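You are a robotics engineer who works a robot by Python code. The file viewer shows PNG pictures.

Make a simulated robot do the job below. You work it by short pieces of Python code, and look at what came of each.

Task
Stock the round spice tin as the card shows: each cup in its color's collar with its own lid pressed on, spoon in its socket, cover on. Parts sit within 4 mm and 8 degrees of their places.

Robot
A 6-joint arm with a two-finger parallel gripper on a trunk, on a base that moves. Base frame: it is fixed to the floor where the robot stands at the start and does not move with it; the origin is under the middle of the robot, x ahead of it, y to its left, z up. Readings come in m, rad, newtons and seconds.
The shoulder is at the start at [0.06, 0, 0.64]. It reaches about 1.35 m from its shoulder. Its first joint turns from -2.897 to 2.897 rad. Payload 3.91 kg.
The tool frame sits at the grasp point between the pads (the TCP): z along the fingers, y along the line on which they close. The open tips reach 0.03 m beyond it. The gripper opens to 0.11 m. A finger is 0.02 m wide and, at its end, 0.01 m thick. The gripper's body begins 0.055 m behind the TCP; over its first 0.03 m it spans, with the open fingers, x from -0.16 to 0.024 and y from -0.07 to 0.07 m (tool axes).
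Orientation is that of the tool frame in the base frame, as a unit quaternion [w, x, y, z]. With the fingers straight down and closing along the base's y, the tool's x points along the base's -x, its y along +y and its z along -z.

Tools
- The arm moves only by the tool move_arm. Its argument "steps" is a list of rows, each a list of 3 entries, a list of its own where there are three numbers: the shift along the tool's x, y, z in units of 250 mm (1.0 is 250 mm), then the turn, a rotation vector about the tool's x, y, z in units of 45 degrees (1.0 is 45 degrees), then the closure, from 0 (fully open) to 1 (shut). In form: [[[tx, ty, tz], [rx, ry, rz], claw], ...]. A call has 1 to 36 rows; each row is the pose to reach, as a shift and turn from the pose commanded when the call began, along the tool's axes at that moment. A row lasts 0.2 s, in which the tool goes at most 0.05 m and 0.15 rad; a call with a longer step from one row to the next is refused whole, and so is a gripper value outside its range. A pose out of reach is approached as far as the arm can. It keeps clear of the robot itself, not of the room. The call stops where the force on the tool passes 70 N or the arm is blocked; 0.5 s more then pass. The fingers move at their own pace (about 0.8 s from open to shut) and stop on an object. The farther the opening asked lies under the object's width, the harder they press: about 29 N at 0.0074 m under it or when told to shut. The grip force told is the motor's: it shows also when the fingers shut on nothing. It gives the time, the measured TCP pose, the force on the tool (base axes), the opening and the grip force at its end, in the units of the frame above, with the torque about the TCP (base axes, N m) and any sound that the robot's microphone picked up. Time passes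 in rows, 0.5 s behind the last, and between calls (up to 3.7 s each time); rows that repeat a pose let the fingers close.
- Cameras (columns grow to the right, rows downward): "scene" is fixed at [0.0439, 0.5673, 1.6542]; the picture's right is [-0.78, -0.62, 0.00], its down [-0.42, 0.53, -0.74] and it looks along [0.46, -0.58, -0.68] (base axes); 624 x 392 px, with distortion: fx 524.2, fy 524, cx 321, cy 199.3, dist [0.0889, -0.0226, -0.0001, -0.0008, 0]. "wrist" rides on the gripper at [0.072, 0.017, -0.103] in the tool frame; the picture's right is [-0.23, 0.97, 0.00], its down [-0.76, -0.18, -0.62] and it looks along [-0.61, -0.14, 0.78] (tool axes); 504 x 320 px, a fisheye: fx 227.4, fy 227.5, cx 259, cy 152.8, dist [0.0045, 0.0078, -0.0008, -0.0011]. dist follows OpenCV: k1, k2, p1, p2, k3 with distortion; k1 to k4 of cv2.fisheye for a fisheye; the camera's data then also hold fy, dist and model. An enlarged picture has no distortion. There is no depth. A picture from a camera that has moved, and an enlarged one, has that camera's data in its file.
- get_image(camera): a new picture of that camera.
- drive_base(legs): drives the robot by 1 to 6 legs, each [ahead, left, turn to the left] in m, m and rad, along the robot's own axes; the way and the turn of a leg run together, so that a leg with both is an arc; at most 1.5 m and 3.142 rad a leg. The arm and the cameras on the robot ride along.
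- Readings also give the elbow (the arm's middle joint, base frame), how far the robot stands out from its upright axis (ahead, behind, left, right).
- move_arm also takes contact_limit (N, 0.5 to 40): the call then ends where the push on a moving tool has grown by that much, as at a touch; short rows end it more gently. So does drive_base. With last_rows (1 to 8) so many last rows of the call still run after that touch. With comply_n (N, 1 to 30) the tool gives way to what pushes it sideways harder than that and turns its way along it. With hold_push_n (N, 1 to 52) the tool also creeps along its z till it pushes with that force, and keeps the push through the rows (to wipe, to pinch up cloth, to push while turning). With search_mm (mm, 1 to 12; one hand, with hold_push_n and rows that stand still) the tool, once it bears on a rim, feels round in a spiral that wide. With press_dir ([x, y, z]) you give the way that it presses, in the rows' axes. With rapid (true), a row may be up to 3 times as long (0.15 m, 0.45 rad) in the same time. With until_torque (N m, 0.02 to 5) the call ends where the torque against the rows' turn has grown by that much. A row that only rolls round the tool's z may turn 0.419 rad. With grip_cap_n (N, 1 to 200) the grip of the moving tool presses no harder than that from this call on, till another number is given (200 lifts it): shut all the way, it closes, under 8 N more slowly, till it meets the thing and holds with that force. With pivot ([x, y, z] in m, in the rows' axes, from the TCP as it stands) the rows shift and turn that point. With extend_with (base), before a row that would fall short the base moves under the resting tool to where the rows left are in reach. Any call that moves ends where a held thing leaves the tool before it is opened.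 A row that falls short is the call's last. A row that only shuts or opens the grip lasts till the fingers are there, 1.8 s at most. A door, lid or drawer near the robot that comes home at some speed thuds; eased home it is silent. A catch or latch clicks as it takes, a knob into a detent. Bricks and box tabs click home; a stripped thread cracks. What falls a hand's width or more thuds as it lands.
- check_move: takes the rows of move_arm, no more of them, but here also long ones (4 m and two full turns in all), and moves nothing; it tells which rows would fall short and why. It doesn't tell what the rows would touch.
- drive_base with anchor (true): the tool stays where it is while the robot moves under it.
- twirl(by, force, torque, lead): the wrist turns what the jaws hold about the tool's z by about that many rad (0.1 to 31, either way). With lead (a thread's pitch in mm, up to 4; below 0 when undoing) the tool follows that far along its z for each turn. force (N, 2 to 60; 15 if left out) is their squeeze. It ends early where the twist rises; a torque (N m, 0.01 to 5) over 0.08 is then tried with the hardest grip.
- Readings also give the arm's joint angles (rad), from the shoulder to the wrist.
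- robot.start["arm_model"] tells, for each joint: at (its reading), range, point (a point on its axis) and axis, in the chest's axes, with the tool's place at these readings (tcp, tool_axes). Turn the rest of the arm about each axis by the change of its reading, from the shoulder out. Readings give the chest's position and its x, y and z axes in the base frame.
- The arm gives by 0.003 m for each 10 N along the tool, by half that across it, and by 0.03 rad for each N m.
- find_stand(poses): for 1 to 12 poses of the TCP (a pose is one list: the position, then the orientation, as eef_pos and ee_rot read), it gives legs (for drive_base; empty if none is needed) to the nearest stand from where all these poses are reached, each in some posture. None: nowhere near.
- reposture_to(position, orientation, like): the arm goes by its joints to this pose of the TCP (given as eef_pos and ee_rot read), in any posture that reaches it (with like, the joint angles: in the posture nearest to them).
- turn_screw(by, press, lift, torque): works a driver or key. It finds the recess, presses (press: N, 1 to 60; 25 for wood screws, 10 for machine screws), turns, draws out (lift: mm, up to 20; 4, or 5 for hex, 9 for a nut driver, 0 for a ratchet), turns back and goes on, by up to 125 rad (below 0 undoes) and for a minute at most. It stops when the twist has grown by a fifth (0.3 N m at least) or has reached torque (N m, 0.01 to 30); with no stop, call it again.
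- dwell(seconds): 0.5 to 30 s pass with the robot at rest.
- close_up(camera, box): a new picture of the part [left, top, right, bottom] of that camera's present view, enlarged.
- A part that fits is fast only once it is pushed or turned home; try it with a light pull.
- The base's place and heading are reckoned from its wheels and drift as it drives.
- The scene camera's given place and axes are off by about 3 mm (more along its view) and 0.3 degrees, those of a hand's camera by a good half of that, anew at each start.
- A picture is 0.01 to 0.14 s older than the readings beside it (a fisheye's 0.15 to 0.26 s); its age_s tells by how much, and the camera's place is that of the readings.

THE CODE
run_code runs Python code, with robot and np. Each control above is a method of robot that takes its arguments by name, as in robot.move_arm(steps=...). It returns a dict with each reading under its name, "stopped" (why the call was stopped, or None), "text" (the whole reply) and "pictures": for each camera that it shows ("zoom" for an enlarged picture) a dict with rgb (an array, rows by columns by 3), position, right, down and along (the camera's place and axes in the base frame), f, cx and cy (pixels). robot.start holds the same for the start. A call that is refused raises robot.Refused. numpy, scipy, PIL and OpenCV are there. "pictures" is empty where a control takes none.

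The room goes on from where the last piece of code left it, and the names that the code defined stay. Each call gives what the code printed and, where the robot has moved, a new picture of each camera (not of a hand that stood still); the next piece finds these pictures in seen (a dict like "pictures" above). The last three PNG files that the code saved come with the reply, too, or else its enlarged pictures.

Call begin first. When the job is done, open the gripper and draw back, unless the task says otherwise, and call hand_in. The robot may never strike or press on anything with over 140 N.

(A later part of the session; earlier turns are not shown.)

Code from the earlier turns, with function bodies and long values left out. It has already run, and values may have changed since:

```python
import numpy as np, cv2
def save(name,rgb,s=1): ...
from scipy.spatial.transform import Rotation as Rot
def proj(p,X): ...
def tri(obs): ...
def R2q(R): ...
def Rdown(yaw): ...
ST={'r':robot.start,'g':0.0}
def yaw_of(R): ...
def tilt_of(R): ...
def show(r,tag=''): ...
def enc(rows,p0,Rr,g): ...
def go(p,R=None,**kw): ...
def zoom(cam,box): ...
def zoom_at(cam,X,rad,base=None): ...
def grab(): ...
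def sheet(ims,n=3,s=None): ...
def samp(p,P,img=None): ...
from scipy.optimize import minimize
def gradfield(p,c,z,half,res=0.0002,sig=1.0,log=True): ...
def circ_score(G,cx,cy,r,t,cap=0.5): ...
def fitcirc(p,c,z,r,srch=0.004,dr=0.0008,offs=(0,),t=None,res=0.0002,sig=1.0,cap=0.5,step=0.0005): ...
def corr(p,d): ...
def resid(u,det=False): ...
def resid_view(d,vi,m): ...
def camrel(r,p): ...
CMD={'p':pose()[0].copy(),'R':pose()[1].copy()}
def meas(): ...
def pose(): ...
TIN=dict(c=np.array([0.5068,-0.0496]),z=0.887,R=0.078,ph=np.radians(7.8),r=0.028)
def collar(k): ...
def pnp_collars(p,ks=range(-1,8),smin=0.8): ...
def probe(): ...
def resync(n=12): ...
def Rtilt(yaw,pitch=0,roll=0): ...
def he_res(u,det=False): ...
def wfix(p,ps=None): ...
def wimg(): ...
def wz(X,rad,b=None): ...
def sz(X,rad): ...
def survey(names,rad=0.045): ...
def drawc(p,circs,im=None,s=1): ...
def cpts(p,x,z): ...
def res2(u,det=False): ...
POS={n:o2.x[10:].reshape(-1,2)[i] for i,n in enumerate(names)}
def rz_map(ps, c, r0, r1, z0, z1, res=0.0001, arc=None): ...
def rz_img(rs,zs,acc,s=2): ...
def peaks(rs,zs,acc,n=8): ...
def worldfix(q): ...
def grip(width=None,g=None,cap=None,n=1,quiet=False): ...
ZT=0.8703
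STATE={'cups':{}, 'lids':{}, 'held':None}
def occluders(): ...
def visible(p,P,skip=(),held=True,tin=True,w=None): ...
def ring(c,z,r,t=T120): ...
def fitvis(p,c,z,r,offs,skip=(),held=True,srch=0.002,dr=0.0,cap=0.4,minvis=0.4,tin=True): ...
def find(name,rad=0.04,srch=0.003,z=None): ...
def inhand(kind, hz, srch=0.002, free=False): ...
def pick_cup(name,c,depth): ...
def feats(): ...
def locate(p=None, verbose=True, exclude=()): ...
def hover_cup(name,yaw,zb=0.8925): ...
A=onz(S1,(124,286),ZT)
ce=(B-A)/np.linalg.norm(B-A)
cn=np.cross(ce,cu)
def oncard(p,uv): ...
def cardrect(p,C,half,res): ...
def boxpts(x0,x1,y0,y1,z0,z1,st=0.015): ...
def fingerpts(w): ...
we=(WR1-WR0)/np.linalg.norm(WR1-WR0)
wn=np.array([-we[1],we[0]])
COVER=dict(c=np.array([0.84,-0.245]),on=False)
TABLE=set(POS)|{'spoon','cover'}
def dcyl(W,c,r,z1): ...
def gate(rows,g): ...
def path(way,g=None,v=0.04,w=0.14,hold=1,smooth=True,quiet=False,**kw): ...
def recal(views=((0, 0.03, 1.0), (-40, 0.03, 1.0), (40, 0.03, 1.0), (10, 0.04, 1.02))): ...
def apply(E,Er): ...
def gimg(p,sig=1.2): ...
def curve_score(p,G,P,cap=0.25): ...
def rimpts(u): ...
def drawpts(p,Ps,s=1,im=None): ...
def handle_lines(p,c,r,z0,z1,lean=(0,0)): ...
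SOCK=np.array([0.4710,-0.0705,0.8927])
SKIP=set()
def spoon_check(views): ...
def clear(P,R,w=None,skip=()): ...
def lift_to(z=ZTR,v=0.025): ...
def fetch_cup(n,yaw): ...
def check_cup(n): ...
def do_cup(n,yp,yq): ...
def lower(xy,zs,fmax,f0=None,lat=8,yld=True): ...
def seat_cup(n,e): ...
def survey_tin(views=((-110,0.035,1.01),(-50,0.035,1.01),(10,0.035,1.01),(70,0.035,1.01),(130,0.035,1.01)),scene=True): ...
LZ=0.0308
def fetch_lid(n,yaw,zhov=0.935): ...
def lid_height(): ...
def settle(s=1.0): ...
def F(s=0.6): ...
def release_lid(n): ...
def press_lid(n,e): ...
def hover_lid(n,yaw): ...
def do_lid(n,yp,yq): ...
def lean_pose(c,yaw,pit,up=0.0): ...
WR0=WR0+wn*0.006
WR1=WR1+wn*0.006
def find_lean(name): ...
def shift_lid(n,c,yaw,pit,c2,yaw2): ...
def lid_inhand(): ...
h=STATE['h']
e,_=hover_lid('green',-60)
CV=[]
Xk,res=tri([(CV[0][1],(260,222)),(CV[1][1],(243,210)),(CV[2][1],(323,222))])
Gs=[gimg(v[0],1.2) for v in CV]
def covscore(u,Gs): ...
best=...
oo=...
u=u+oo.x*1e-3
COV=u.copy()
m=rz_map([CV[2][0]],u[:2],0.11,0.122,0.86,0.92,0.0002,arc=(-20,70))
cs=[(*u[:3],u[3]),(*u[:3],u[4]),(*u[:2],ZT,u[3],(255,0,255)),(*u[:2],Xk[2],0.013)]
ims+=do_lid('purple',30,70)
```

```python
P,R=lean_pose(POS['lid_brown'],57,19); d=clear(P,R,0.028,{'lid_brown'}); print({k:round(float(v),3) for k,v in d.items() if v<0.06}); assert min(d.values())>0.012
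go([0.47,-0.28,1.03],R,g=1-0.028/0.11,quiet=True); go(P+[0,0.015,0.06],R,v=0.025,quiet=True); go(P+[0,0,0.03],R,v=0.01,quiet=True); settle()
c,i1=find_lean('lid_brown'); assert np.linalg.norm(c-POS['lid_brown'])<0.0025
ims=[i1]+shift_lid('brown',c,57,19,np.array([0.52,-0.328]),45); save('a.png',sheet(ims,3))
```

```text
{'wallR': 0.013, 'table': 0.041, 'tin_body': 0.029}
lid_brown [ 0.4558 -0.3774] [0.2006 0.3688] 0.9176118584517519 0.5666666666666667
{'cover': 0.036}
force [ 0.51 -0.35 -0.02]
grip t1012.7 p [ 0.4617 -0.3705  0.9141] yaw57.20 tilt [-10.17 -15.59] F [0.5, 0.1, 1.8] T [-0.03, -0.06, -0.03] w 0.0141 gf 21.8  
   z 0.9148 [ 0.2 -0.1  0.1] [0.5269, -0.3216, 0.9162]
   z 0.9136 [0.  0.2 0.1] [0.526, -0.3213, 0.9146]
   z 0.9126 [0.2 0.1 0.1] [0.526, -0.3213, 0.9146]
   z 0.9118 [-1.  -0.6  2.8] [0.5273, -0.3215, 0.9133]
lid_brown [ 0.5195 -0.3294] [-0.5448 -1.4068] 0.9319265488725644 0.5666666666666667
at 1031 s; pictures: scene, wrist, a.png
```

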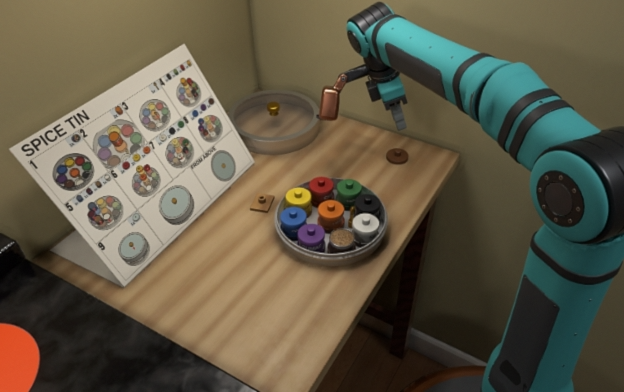

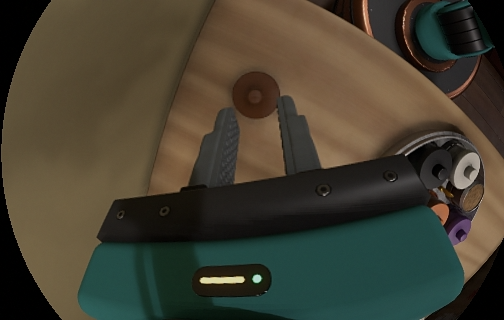

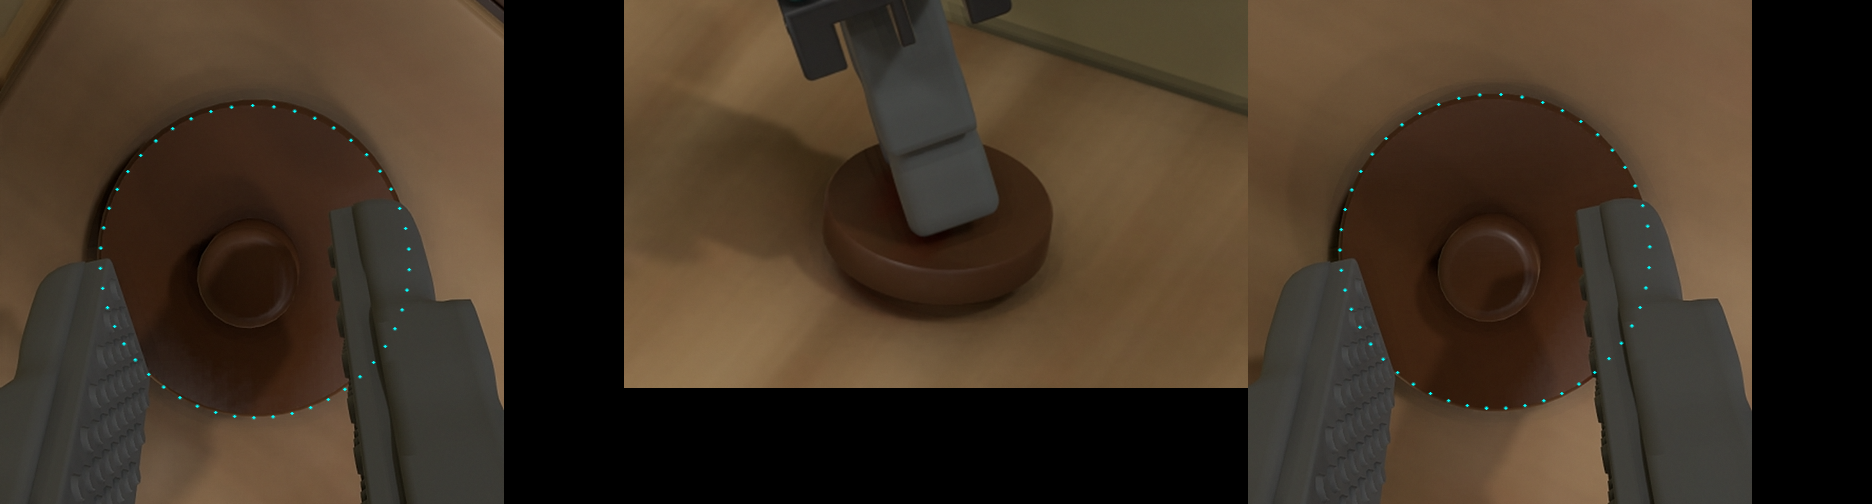

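```python
go([0.515,-0.30,1.01],20,quiet=True)
ims=do_lid('brown',20,100); save('a.png',sheet(ims,3))
lift_to(1.01)
LS=survey_tin(views=((110,0.035,1.02),(55,0.035,1.02),(0,0.035,1.02),(-55,0.035,1.02),(-110,0.035,1.02)))
vs=[]
for yaw in (-90,-30,30):
    c=SOCK[:2]-0.02*np.array([np.cos(np.radians(yaw)),np.sin(np.radians(yaw))]); go([*c,0.995],yaw,quiet=True); settle(); vs.append(wz(SOCK+[0,0,0.018],0.026))
go([0.50,-0.27,1.06],20,quiet=True); settle()
vs.append(sz(SOCK+[0,0,0.018],0.03))
save('b.png',spoon_check(vs)); save('c.png',sz([*TIN['c'],0.9],0.115)['rgb'],2)
```

```text
lid_brown at [ 519.1106 -329.0177] d [-0.34  0.39] score 0.73 vis 0.71
force [ 0.2 -0.2  0. ]
width 0.0146 gf 23.6
in hand [-0.43  0.09 30.8 ] score 1.9
    orange [-0.8   0.88] s1.00 v1.00;    yellow [-0.5   0.61] s1.00 v1.00;    blue [-0.52  0.69] s0.99 v1.00;    purple [-0.95  0.66] s0.98 v0.57;    white [-0.71  0.41] s1.00 v0.88;    red [-0.24  0.67] s0.98 v1.00;
    tool offset mm [ 0.81 -0.61 -0.05] mrad [ 1.5  1.  -1.2] n 6
lid off by [ 0.77 -0.55]
low: lid off by [ 0.9 -0.4] tilt [-0.04  0.07]
   cmd 0.9145 [ 0.4 -0.1  0. ] meas 0.9149
   cmd 0.9120 [-0.4 -1.5  0.5] meas 0.9129
   cmd 0.9095 [ 0.6 -0.5  0.5] meas 0.9113
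   cmd 0.9070 [-0.6  0.7  4.1] meas 0.9089
   cmd 0.9045 [ 1.  -1.2 10.4] meas 0.9087
   TEXT: ['heard: snap']
   cmd 0.9025 [-0.5 -2.8 15.6] meas 0.9087
brown lid off cup axis [-0.31  0.07] r 25.57 s 0.94 tool offset [ 0.77 -0.67 -0.29]
orange off collar [-0.09  0.27] z 918.97 views 5
yellow off collar [-0.23  0.23] z 918.86 views 4
blue off collar [-0.41  0.09] z 919.13 views 4
purple off collar [-0.6  -0.54] z 919.18 views 4
brown off collar [-0.19  0.01] z 918.76 views 5
white off collar [-0.45 -0.05] z 918.47 views 4
black off collar [0.02 0.55] z 918.23 views 4
green off collar [-0.19  0.41] z 918.66 views 3
red off collar [-0.12  0.46] z 918.49 views 3
[[-0.   0.1 -0.3  3.1 -1.3 -0. ]
 [ 0.1 -0.1  0.2 -0.5 -0.2 -0. ]
 [ 0.   0.1 -0.4  1.1 -1.2 -0.1]
 [-0.3 -0.2  0.1 -1.6 -0.7 -0.3]
 [ 0.1  0.1  0.2 -0.8  4.  -0. ]] [ 0.     -0.1197]
bowl off mm [-0.6   0.35  0.47] faces 190.57861068363366 want 187.58179098975185 -0.7905642051188586
at 1099 s; pictures: scene, wrist, a.png, b.png, c.png
```

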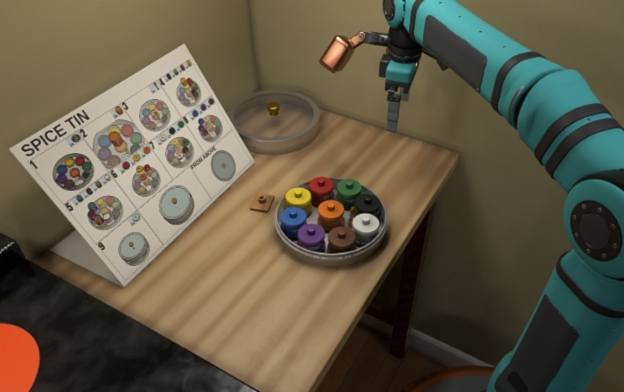

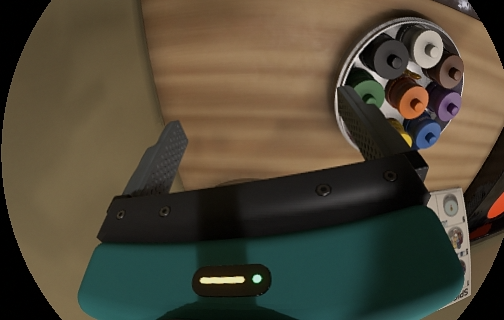

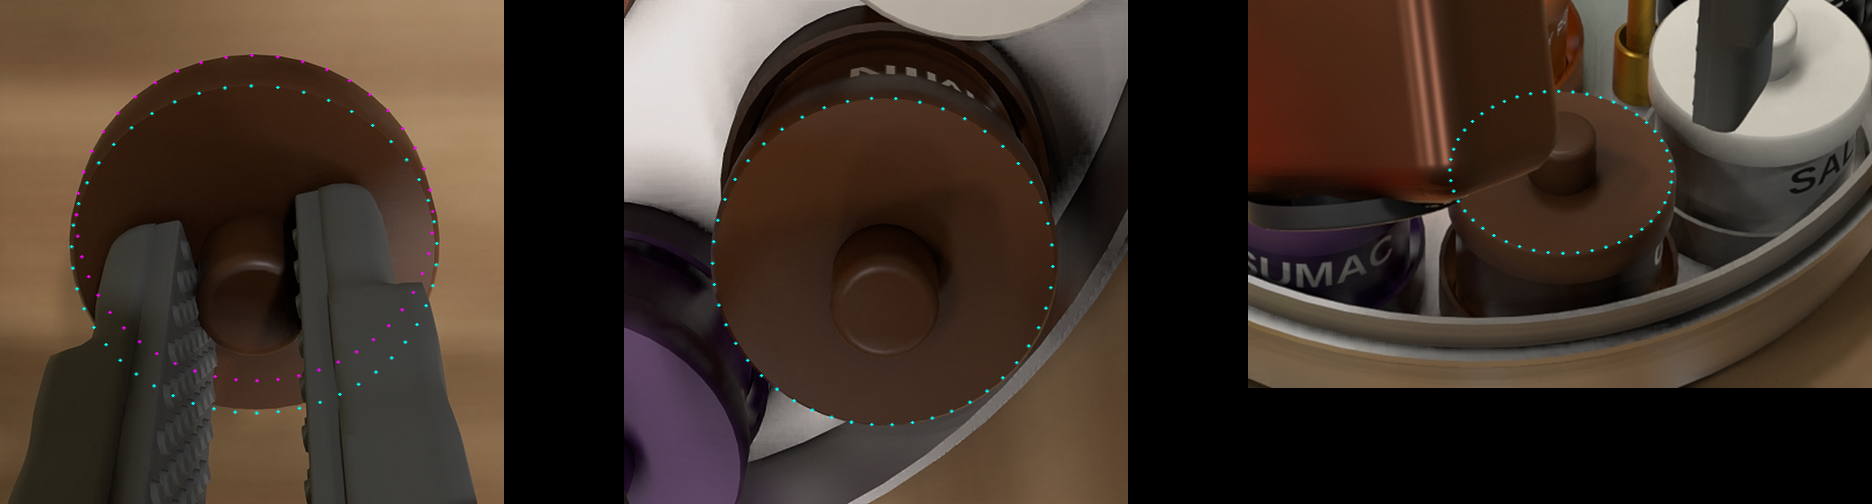

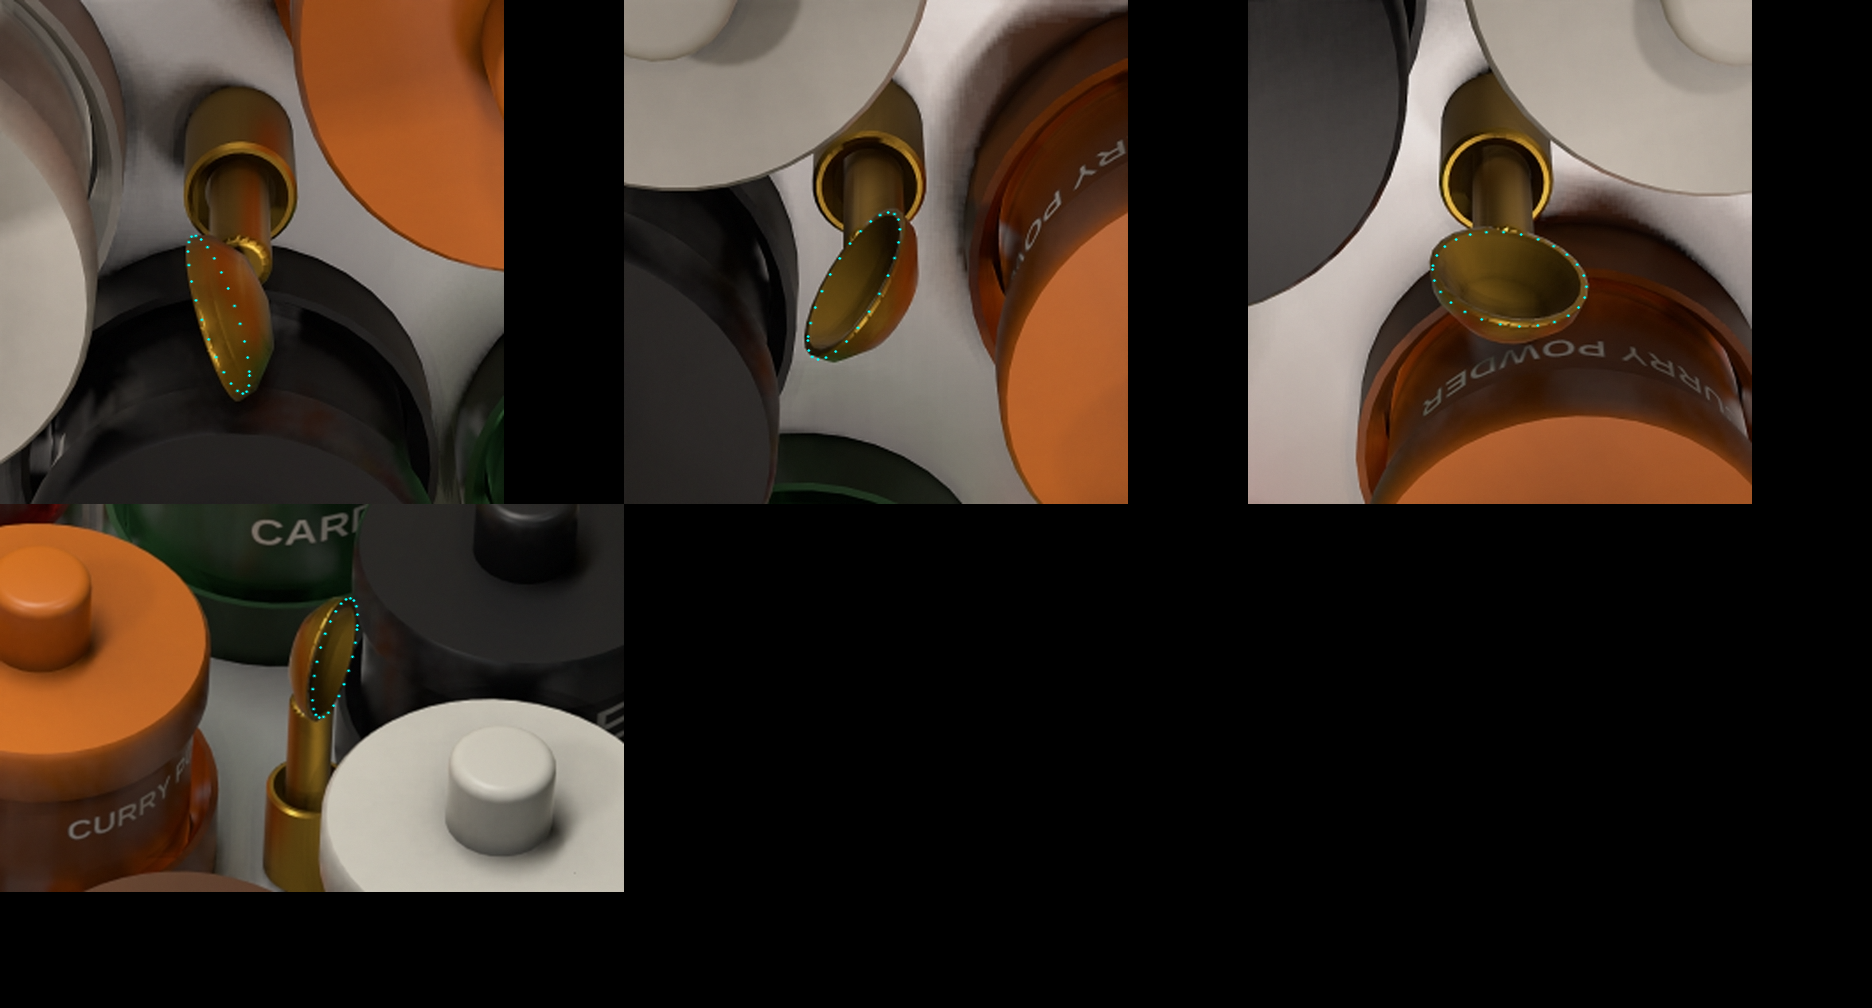

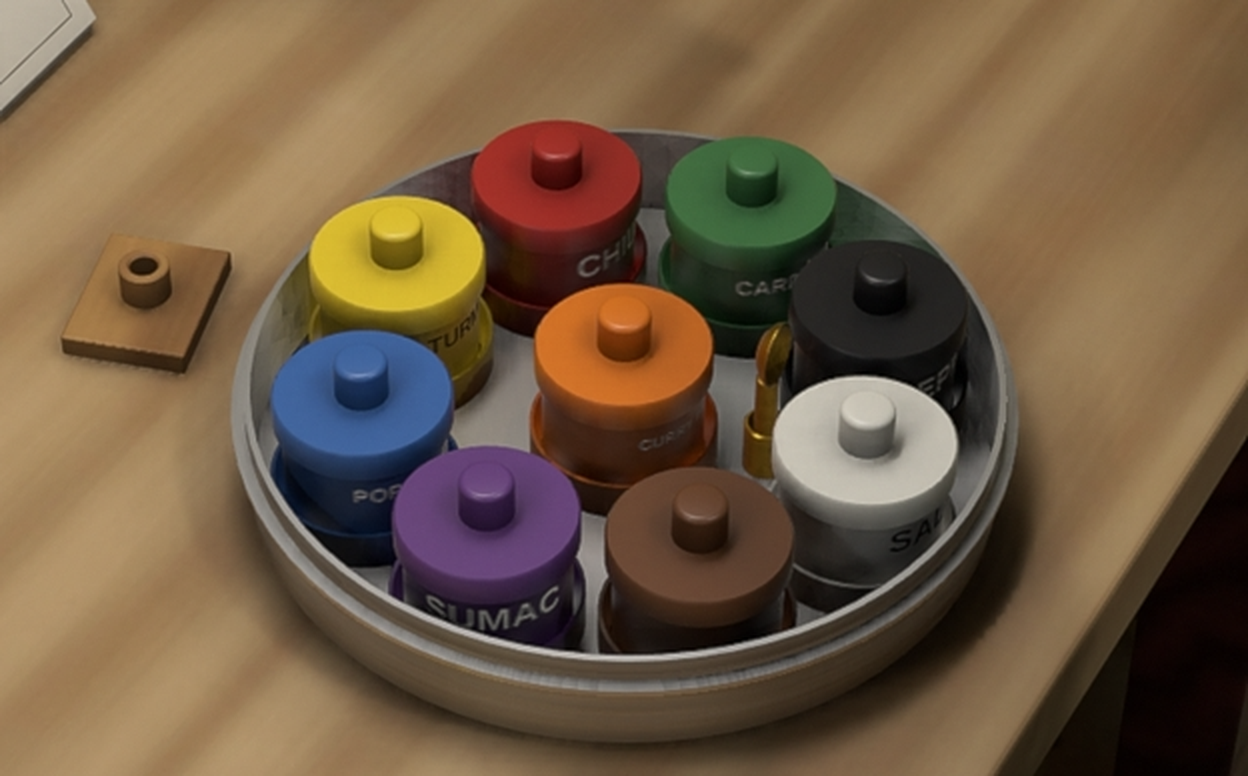

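```python
for n in LS: STATE['lids'][n]=np.r_[LS[n][:2],0.9185]
ZLID=0.9185; LIDF=(0.02552,(0,))
print('cover to right wall',(COV[:2]-WR0)@wn-0.1154,'back wall',-(COV[:2]-WR1)@we-0.1154,'card side',(np.r_[COV[:2],ZT]-A)@ce-0.426-0.1154)
for yaw in (110,120,130,140):
    print(yaw,[{k:round(float(v),3) for k,v in clear(np.r_[COV[:2],z_],Rdown(yaw),0.05,{'cover'}).items() if v<0.08} for z_ in (0.9455,1.035)])
YC=128; SKIP.clear()
go([0.60,-0.20,1.06],YC,g=1-0.056/0.11,quiet=True)
p0,Rr=pose(); print(robot.check_move(steps=enc([(np.r_[COV[:2],1.04],Rdown(YC)),(np.r_[COV[:2],0.9455],Rdown(YC))],p0,Rr,0.5))['text'])
go([0.76,-0.245,1.04],v=0.03,quiet=True); go([*COV[:2],1.0],v=0.02); settle(); print(ST['r']['joint angles'])
zk=wz([*COV[:2],0.928],0.03); zc=wz([*COV[:2],0.912],0.125)
save('a.png',sheet([drawc(zk,[(*COV[:2],0.9355,0.0157),(*COV[:2],0.912,0.0118)]),drawc(zc,[(*COV[:3],COV[3]),(*COV[:3],COV[4])])],2),1.5)
```

```text
cover to right wall 0.013320558716107544 back wall 0.023587458591456417 card side 0.02395151939760065
110 [{'card': 0.019, 'wallR': 0.029, 'wallB': 0.075}, {'card': 0.062, 'wallR': 0.029, 'wallB': 0.075}]
120 [{'card': 0.037, 'wallR': 0.028, 'wallB': 0.074}, {'card': 0.079, 'wallR': 0.028, 'wallB': 0.074}]
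130 [{'card': 0.055, 'wallR': 0.03, 'wallB': 0.075}, {'wallR': 0.03, 'wallB': 0.075}]
140 [{'card': 0.07, 'wallR': 0.035, 'wallB': 0.078}, {'wallR': 0.035, 'wallB': 0.078}]
every row is in reach
 t1107.7 p [ 0.8369 -0.2427  1.0008] yaw127.64 tilt [-0.26 -0.  ] F [-0.1, 0.2, -0.2] T [0.02, -0.02, -0.01] w 0.0556 gf 0.0  
   meas-cmd mm [0.6 0.4 0.8] mrad [-0.   4.5 -6.3]
[0.304, 0.375, 0.0, 1.213, -0.002, 1.55, -2.532]
at 1109 s; pictures: scene, wrist, a.png
```

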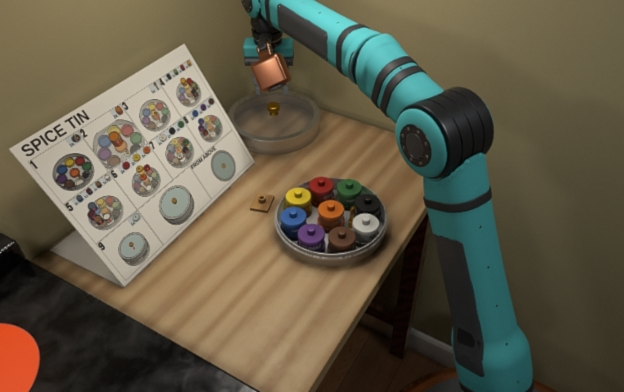

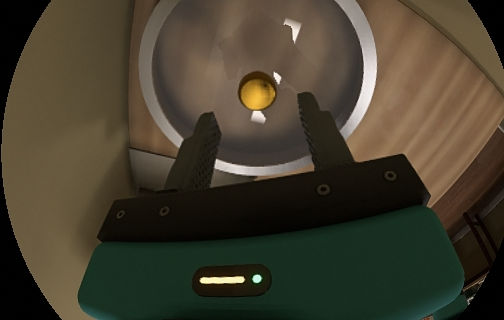

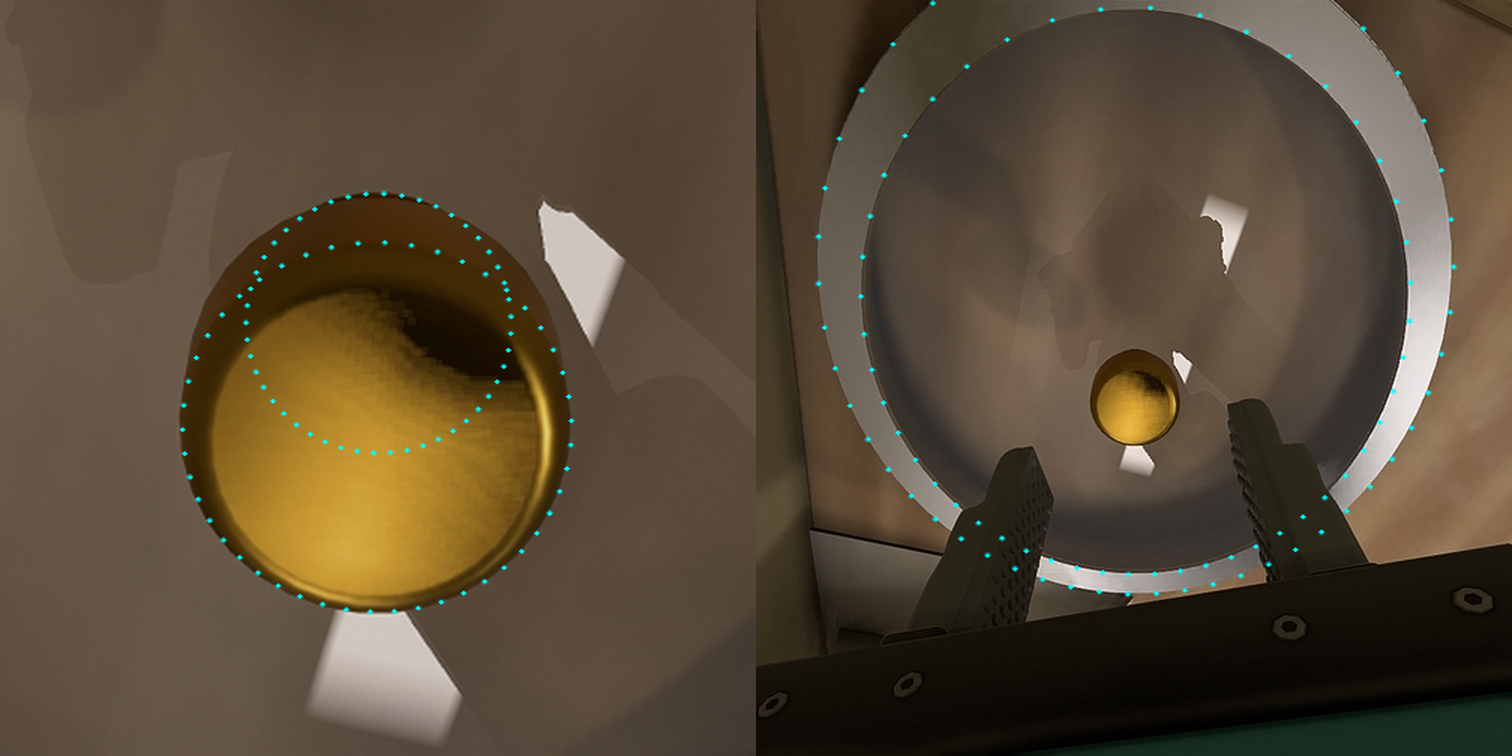

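```python
SKIP.update({'cover','coverknob'}); c=COV[:2]; f0=F(1.0)
go([*c,0.955],v=0.012,quiet=True); settle()
zk=wz([*c,0.928],0.03); x,s=fitcirc(zk,c,0.9355,0.0157,srch=0.0015,dr=0.0003,t=np.radians(np.linspace(YC-100,YC+100,60)),res=0.0001,sig=1.5); print((x[:2]-c)*1000,x[2],s)
i1=drawc(zk,[(x[0],x[1],0.9355,x[2])])
cg=c+np.clip(0.7*(x[:2]-c),-0.001,0.001)
go([*cg,0.9455],v=0.005,quiet=True); print(F()-f0)
grip(g=1.0,cap=40,n=3); settle(0.5); assert 0.026<ST['r']['grip_width']<0.034
go([*cg,0.9575],v=0.003,quiet=True); print('weight',F(1.5)-f0); show(ST['r'])
def cover_inhand(u0):
    # u: centre of the top face in the tool frame, and its tilt about tool x,y
    P,R=pose(); b=wimg(); views=[wz(P+R@(u0[:3]+[0.02,sy*0.075,0]),0.07,b) for sy in(-1,1)]
    def pts(u,r,t):
        Rc=Rot.from_rotvec([u[3],u[4],0]).as_matrix(); return P+(u[:3]+np.c_[r*np.cos(t),r*np.sin(t),np.zeros(len(t))]@Rc.T)@R.T
    items=[]
    for p,sy in zip(views,(-1,1)):
        for r_ in (0.1007,0.1147):
            t=np.radians(sy*np.linspace(5,175,171)); v=visible(p,pts(u0,r_,t),held=False,tin=False,skip=[o_[5] for o_ in occluders()])
            idx=np.where(v)[0]
            for seg in np.split(idx,np.where(np.diff(idx)>1)[0]+1):
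                if len(seg)>10: items.append((p,r_,t[seg[2:-2]]))
    u=u0.copy(); sc=np.array([1e-3,1e-3,1e-3,0.01,0.01])
    for sig in (4,2,1.2):
        G={id(p):gimg(p,sig) for p in views}
        f=lambda w:-sum(len(t)*curve_score(p,G[id(p)],pts(u+w*sc,r_,t),0.8/sig) for p,r_,t in items)/sum(len(t) for _,_,t in items)
        oo=minimize(f,np.zeros(5),method='Nelder-Mead',options=dict(initial_simplex=np.r_[np.zeros((1,5)),np.eye(5)*0.5],maxfev=1200,xatol=0.01,fatol=1e-5)); u=u+oo.x*sc
    print('cover in hand mm',np.round(u[:3]*1000,2),'tilt deg',np.round(np.degrees(u[3:]),2),'score',round(-oo.fun,2))
    return u,[drawpts(p,[pts(u,r_,t[::4]) for q,r_,t in items if q is p]) for p in views]
uc,ims=cover_inhand(np.array([0,0,0.0335,0,0.]))
save('a.png',sheet([i1]+ims,3)); save('b.png',sz([*c,0.91],0.125)['rgb'],2)
```

```text
[-0.5703 -1.2298] 0.01567693752514088 0.9326228197298774
[ 0.23 -0.02 -0.38]
grip t1114.8 p [ 0.8361 -0.2437  0.9472] yaw128.15 tilt [-0.05 -0.1 ] F [-1.7, 1.1, 1.6] T [-0.03, 0.07, -0.06] w 0.0312 gf 28.8  
weight [ 0.09 -0.08 -4.27]
 t1118.4 p [ 0.8366 -0.2428  0.9583] yaw128.15 tilt [-0.05 -0.1 ] F [-0.4, 0.5, -4.5] T [0.03, -0.02, -0.01] w 0.0312 gf 28.6  
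cover in hand mm [-0.56 -0.09 34.9 ] tilt deg [0.04 0.05] score 0.92
at 1118 s; pictures: scene, wrist, a.png, b.png
```

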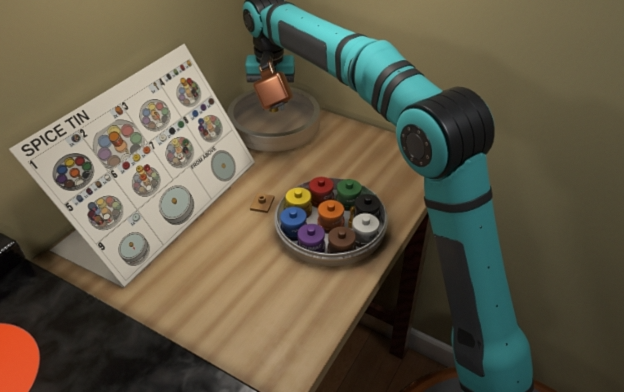

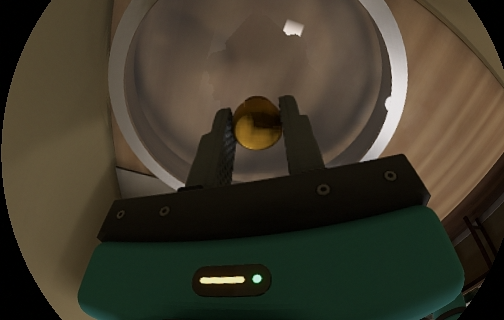

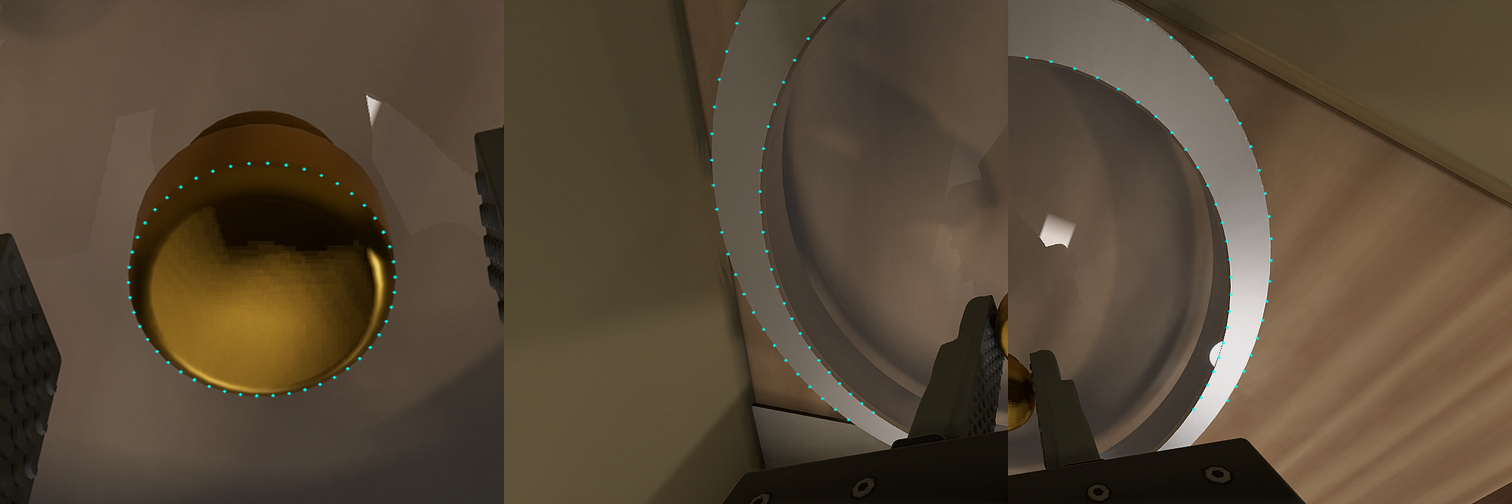

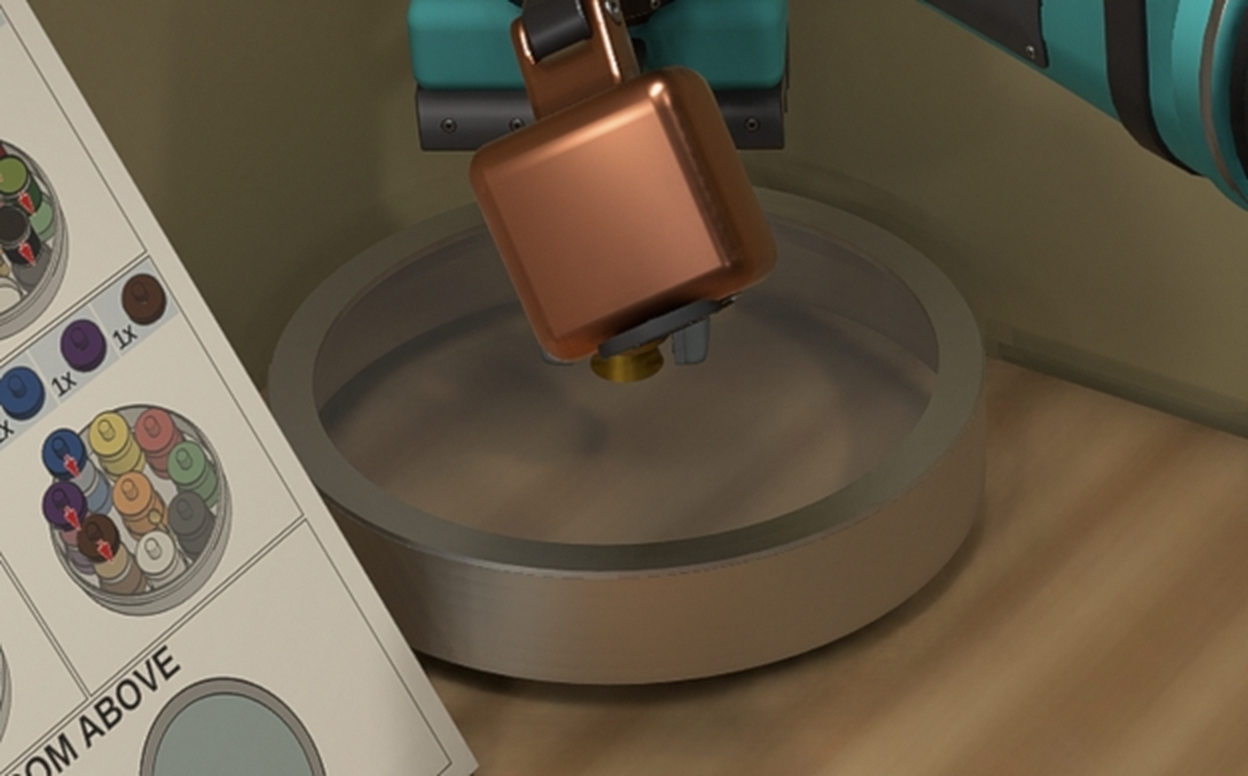

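```python
TABLE.discard('cover'); SKIP.clear()
_clear1=clear
def clear(P,R,w=None,skip=()):
    d=_clear1(P,R,max(0.032,w or 0),skip)
    if STATE.get('cover'):
        t=np.linspace(0,2*np.pi,72); W=P+np.vstack([np.c_[0.1156*np.cos(t),0.1156*np.sin(t),np.full(72,z_)] for z_ in(0.035,0.077)])@R.T
        d['cv_wallR']=((W[:,:2]-WR0)@wn).min()-0.006; d['cv_wallB']=(-(W[:,:2]-WR1)@we).min()-0.006
        D=W-A; u_=D@ce; n_=D@cn; d['cv_card']=np.hypot(np.maximum(u_-0.426,0),np.maximum(n_,0)).min()-0.008
        if np.linalg.norm(P[:2]-TIN['c'])>0.004: d['cv_tin']=dcyl(W,TIN['c'],0.116,0.934)-0.008 if np.linalg.norm(P[:2]-TIN['c'])>0.235 else W[:,2].min()-0.942
    return d
STATE['cover']=True
p1=cg+wn*0.004
go([*p1,1.035],v=0.012,quiet=True); p2=p1-we*0.2+wn*0.004
go([*p2,1.035],v=0.02,quiet=True); print(F()-f0)
go([*TIN['c'],1.035],30,v=0.02,w=0.08,quiet=True); settle(); show(ST['r'])
uc,ims=cover_inhand(uc); HCV=0.0418
hbc=lambda u: u[:3]+Rot.from_rotvec([u[3],u[4],0]).as_matrix()@np.array([0,0,HCV])
R=Rdown(30); tgt=np.r_[TIN['c'],0.912]-R@hbc(uc)
go([tgt[0],tgt[1],1.02],v=0.01,quiet=True); go(tgt,v=0.008,quiet=True); settle()
Pt,Rt,ims=locate(); print('cover bottom off',((Pt+Rt@hbc(uc))[:2]-TIN['c'])*1000,'tilt',tilt_of(Rt))
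save('a.png',sheet(ims,5)); save('b.png',sz([*TIN['c'],0.915],0.118)['rgb'],2)
```

```text
[ 0.16 -0.09 -4.27]
 t1132.9 p [ 0.5073 -0.0461  1.0355] yaw30.02 tilt [0.05 0.25] F [0.6, 0.0, -3.4] T [0.01, 0.0, 0.02] w 0.0312 gf 28.5  
cover in hand mm [-0.5   0.14 35.24] tilt deg [0.31 0.11] score 0.91
    orange [-0.19 -1.82] s0.62 v0.86;    purple [-0.23 -1.81] s0.85 v0.83;    brown [-0.39 -1.52] s0.83 v1.00;    white [-0.09 -1.97] s0.97 v0.65;    black [-0.42 -1.89] s0.78 v0.90;    green [-0.35 -1.89] s0.86 v1.00;    red [-0.54 -1.67] s0.93 v0.53;
    tool offset mm [ 0.17  1.87 -0.07] mrad [-0.6 -2.4  0.2] n 6
cover bottom off [0.3586 1.8294] tilt [ 0.1382 -0.0322]
at 1136 s; pictures: scene, wrist, a.png, b.png
```

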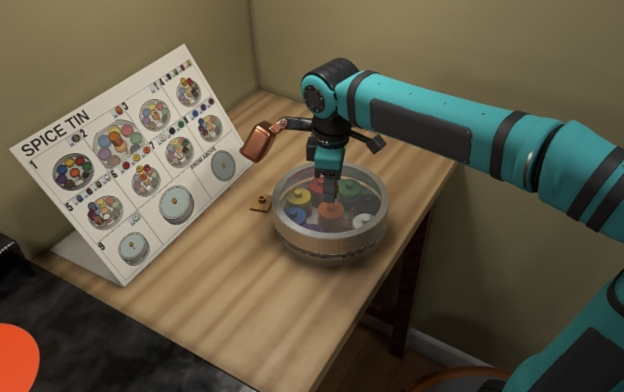

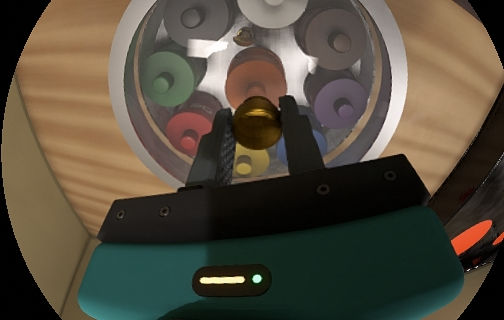

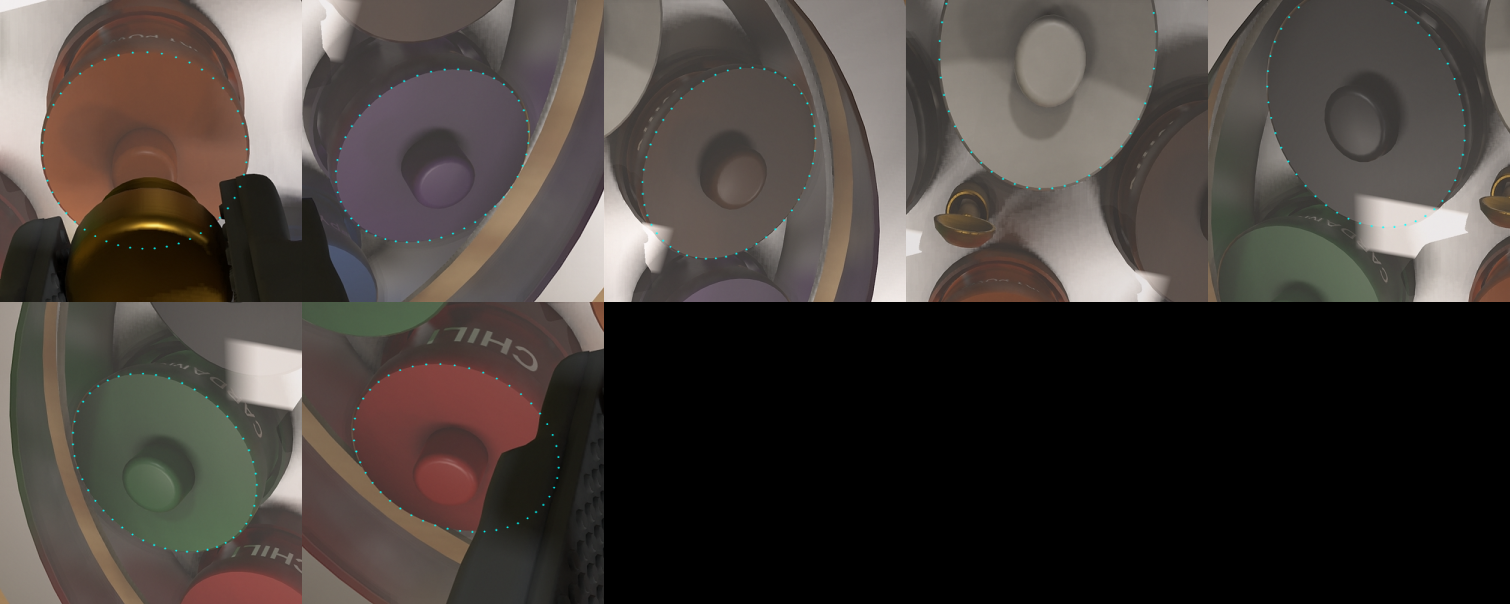

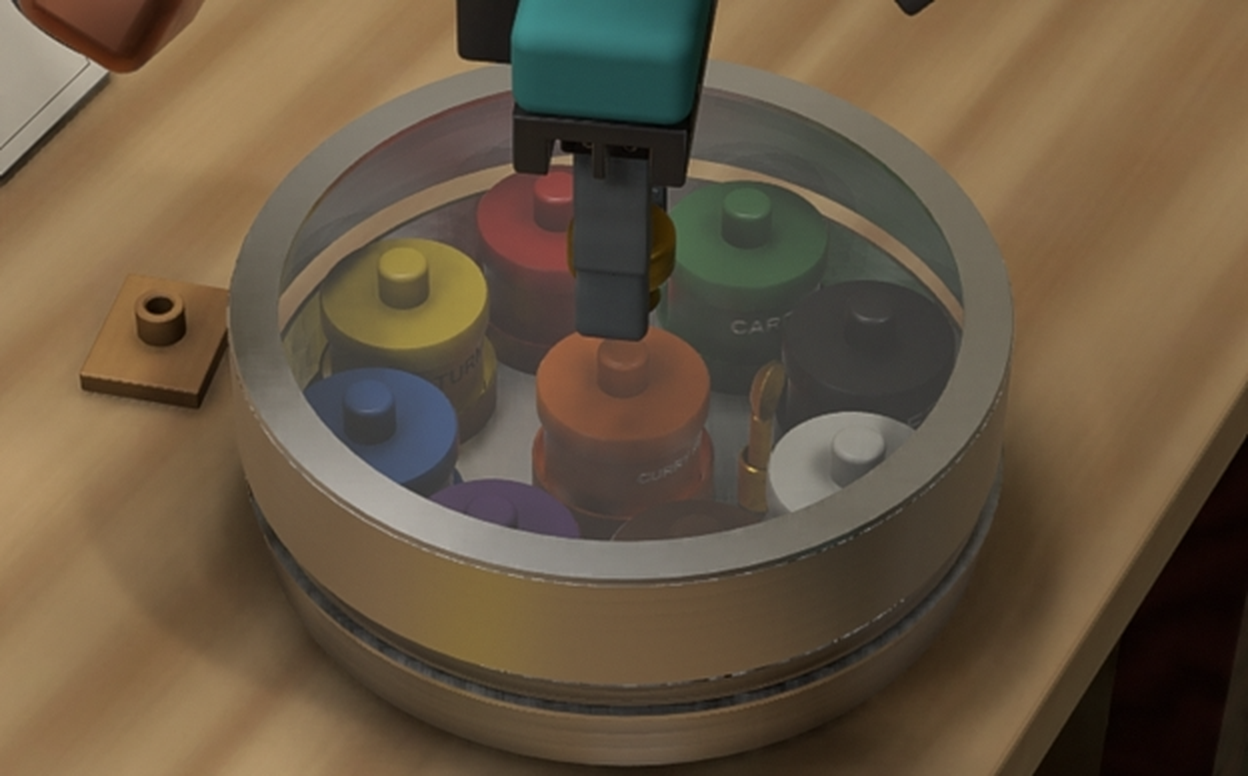

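```python
tc=np.mean([STATE['lids'][n][:2] for n in STATE['lids']],0)
e=(Pt+Rt@hbc(uc))[:2]-tc
for zb in (0.910,0.9085):
    go([*(CMD['p'][:2]-0.85*e),zb+hbc(uc)[2]],v=0.004,quiet=True); settle()
    Pt,Rt,_=locate(verbose=False); e=(Pt+Rt@hbc(uc))[:2]-tc; print('off',e*1000,'z bottom',(Pt+Rt@hbc(uc))[2],'tilt',tilt_of(Rt@Rot.from_rotvec([uc[3],uc[4],0]).as_matrix()))
assert np.linalg.norm(e)<0.0009
xy=CMD['p'][:2]-0.6*e; fc=F(1.5); hb=hbc(uc)[2]
for zb in [0.907,0.9055,0.904,0.9025,0.901,0.8995,0.898,0.8965,0.895,0.8935]:
    go([*xy,zb+hb],v=0.004,quiet=True); f=F(0.8)-fc; print('cmd %.4f'%zb,np.round(f,1),'meas %.4f'%(ST['r']['eef_pos'][2]-hb),ST['r']['wrist_torque'])
    if f[2]>7 or np.hypot(f[0],f[1])>6: break
    if np.hypot(f[0],f[1])>1.8: xy=xy+f[:2]*0.0001
save('a.png',sz([*TIN['c'],0.915],0.118)['rgb'],2)
```

```text
off [0.0801 0.0519] z bottom 0.9102720338376274 tilt [ 0.2227 -0.3082]
off [ 0.2363 -0.7339] z bottom 0.9089760949778556 tilt [ 0.1643 -0.3218]
cmd 0.9070 [-0.3  0.2  0.1] meas 0.9075 [0.02, 0.0, 0.0]
cmd 0.9055 [0.1 0.3 0.1] meas 0.9062 [-0.03, 0.03, 0.0]
cmd 0.9040 [-0.2  0.4 -0.1] meas 0.9039 [-0.01, 0.03, 0.02]
cmd 0.9025 [0.  0.2 0. ] meas 0.9042 [0.01, -0.02, 0.02]
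cmd 0.9010 [ 0.2 -0.2 -0. ] meas 0.9015 [-0.01, -0.02, 0.03]
cmd 0.8995 [1.1 0.1 0.2] meas 0.9009 [0.01, -0.13, 0.0]
cmd 0.8980 [-0.2  0.3  0.2] meas 0.8985 [0.07, 0.0, -0.02]
cmd 0.8965 [-0.3  2.2  1.8] meas 0.8981 [0.17, 0.08, -0.03]
cmd 0.8950 [-0.5  2.5  6.5] meas 0.8981 [0.13, 0.08, 0.14]
cmd 0.8935 [1.6 0.2 9.4] meas 0.8980 [0.12, 0.09, -0.01]
at 1155 s; pictures: scene, wrist, a.png
```

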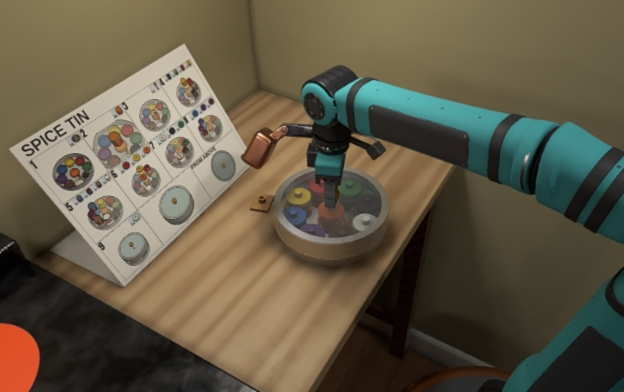

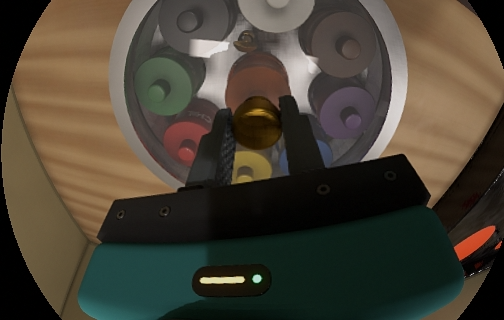

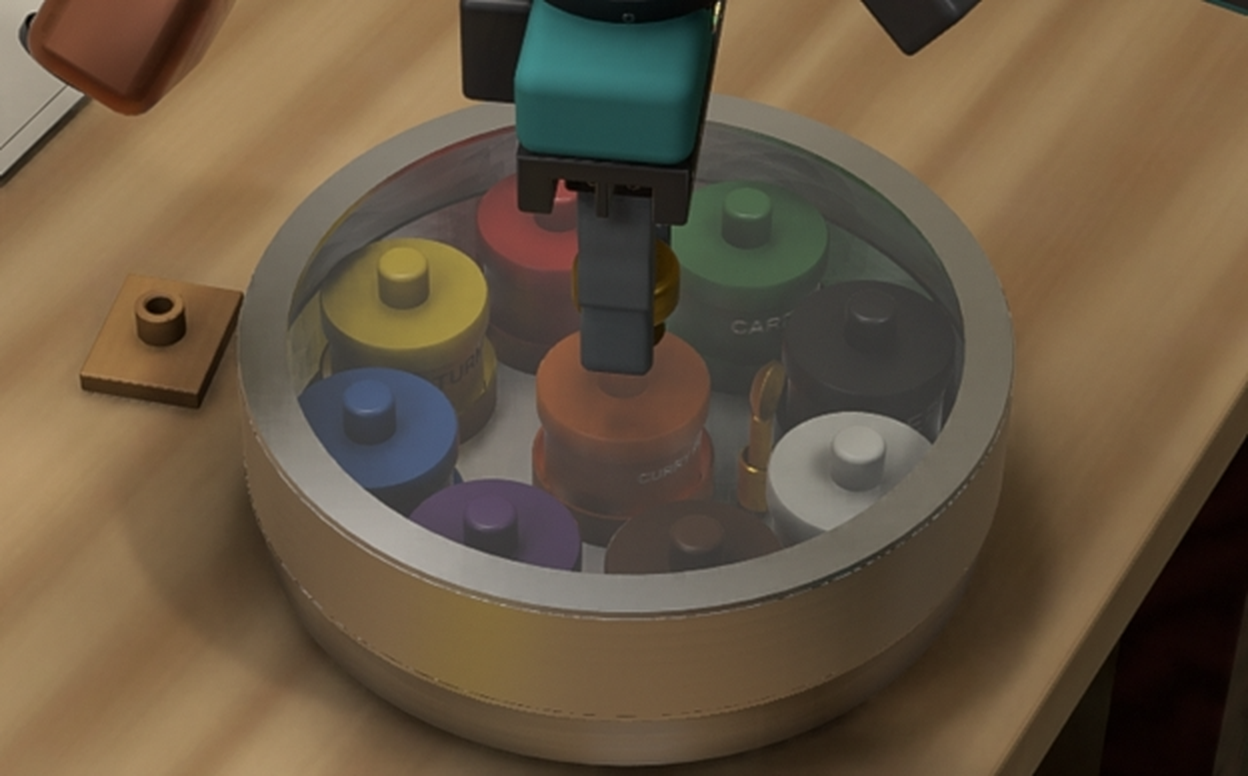

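```python
xy=CMD['p'][:2].copy(); snap=False
for zb in [0.892,0.8905,0.889,0.8875,0.886,0.8845]:
    r=go([*xy,zb+hb],v=0.004,quiet=True); snap|='snap' in r['text']; f=F(0.8)-fc; snap|='snap' in ST['r']['text']
    print('cmd %.4f'%zb,np.round(f,1),'meas %.4f'%(ST['r']['eef_pos'][2]-hb),ST['r']['wrist_torque'])
    if f[2]>25 or np.hypot(f[0],f[1])>8 or (snap and f[2]>19): break
go([*xy,0.896+hb],v=0.003,quiet=True); print(snap,F()-fc,ST['r']['eef_pos'][2]-hb)
uc2,ims=cover_inhand(uc); save('a.png',sz([*TIN['c'],0.915],0.118)['rgb'],2)
```

```text
cmd 0.8920 [ 2.1 -0.5 14.8] meas 0.8980 [0.1, 0.05, -0.01]
cmd 0.8905 [ 1.4 -0.3 17. ] meas 0.8980 [0.17, 0.1, 0.04]
cmd 0.8890 [ 1.6 -0.1 21.9] meas 0.8980 [0.06, 0.02, 0.08]
cmd 0.8875 [ 1.1 -0.1 24.9] meas 0.8980 [0.06, 0.0, 0.04]
cmd 0.8860 [ 1.9  0.3 29.8] meas 0.8978 [0.0, -0.04, -0.02]
False [-1.26  3.14  4.48] 0.897761065865493
cover in hand mm [-0.74  0.41 34.95] tilt deg [-0.01  0.13] score 0.91
at 1164 s; pictures: scene, wrist, a.png
```

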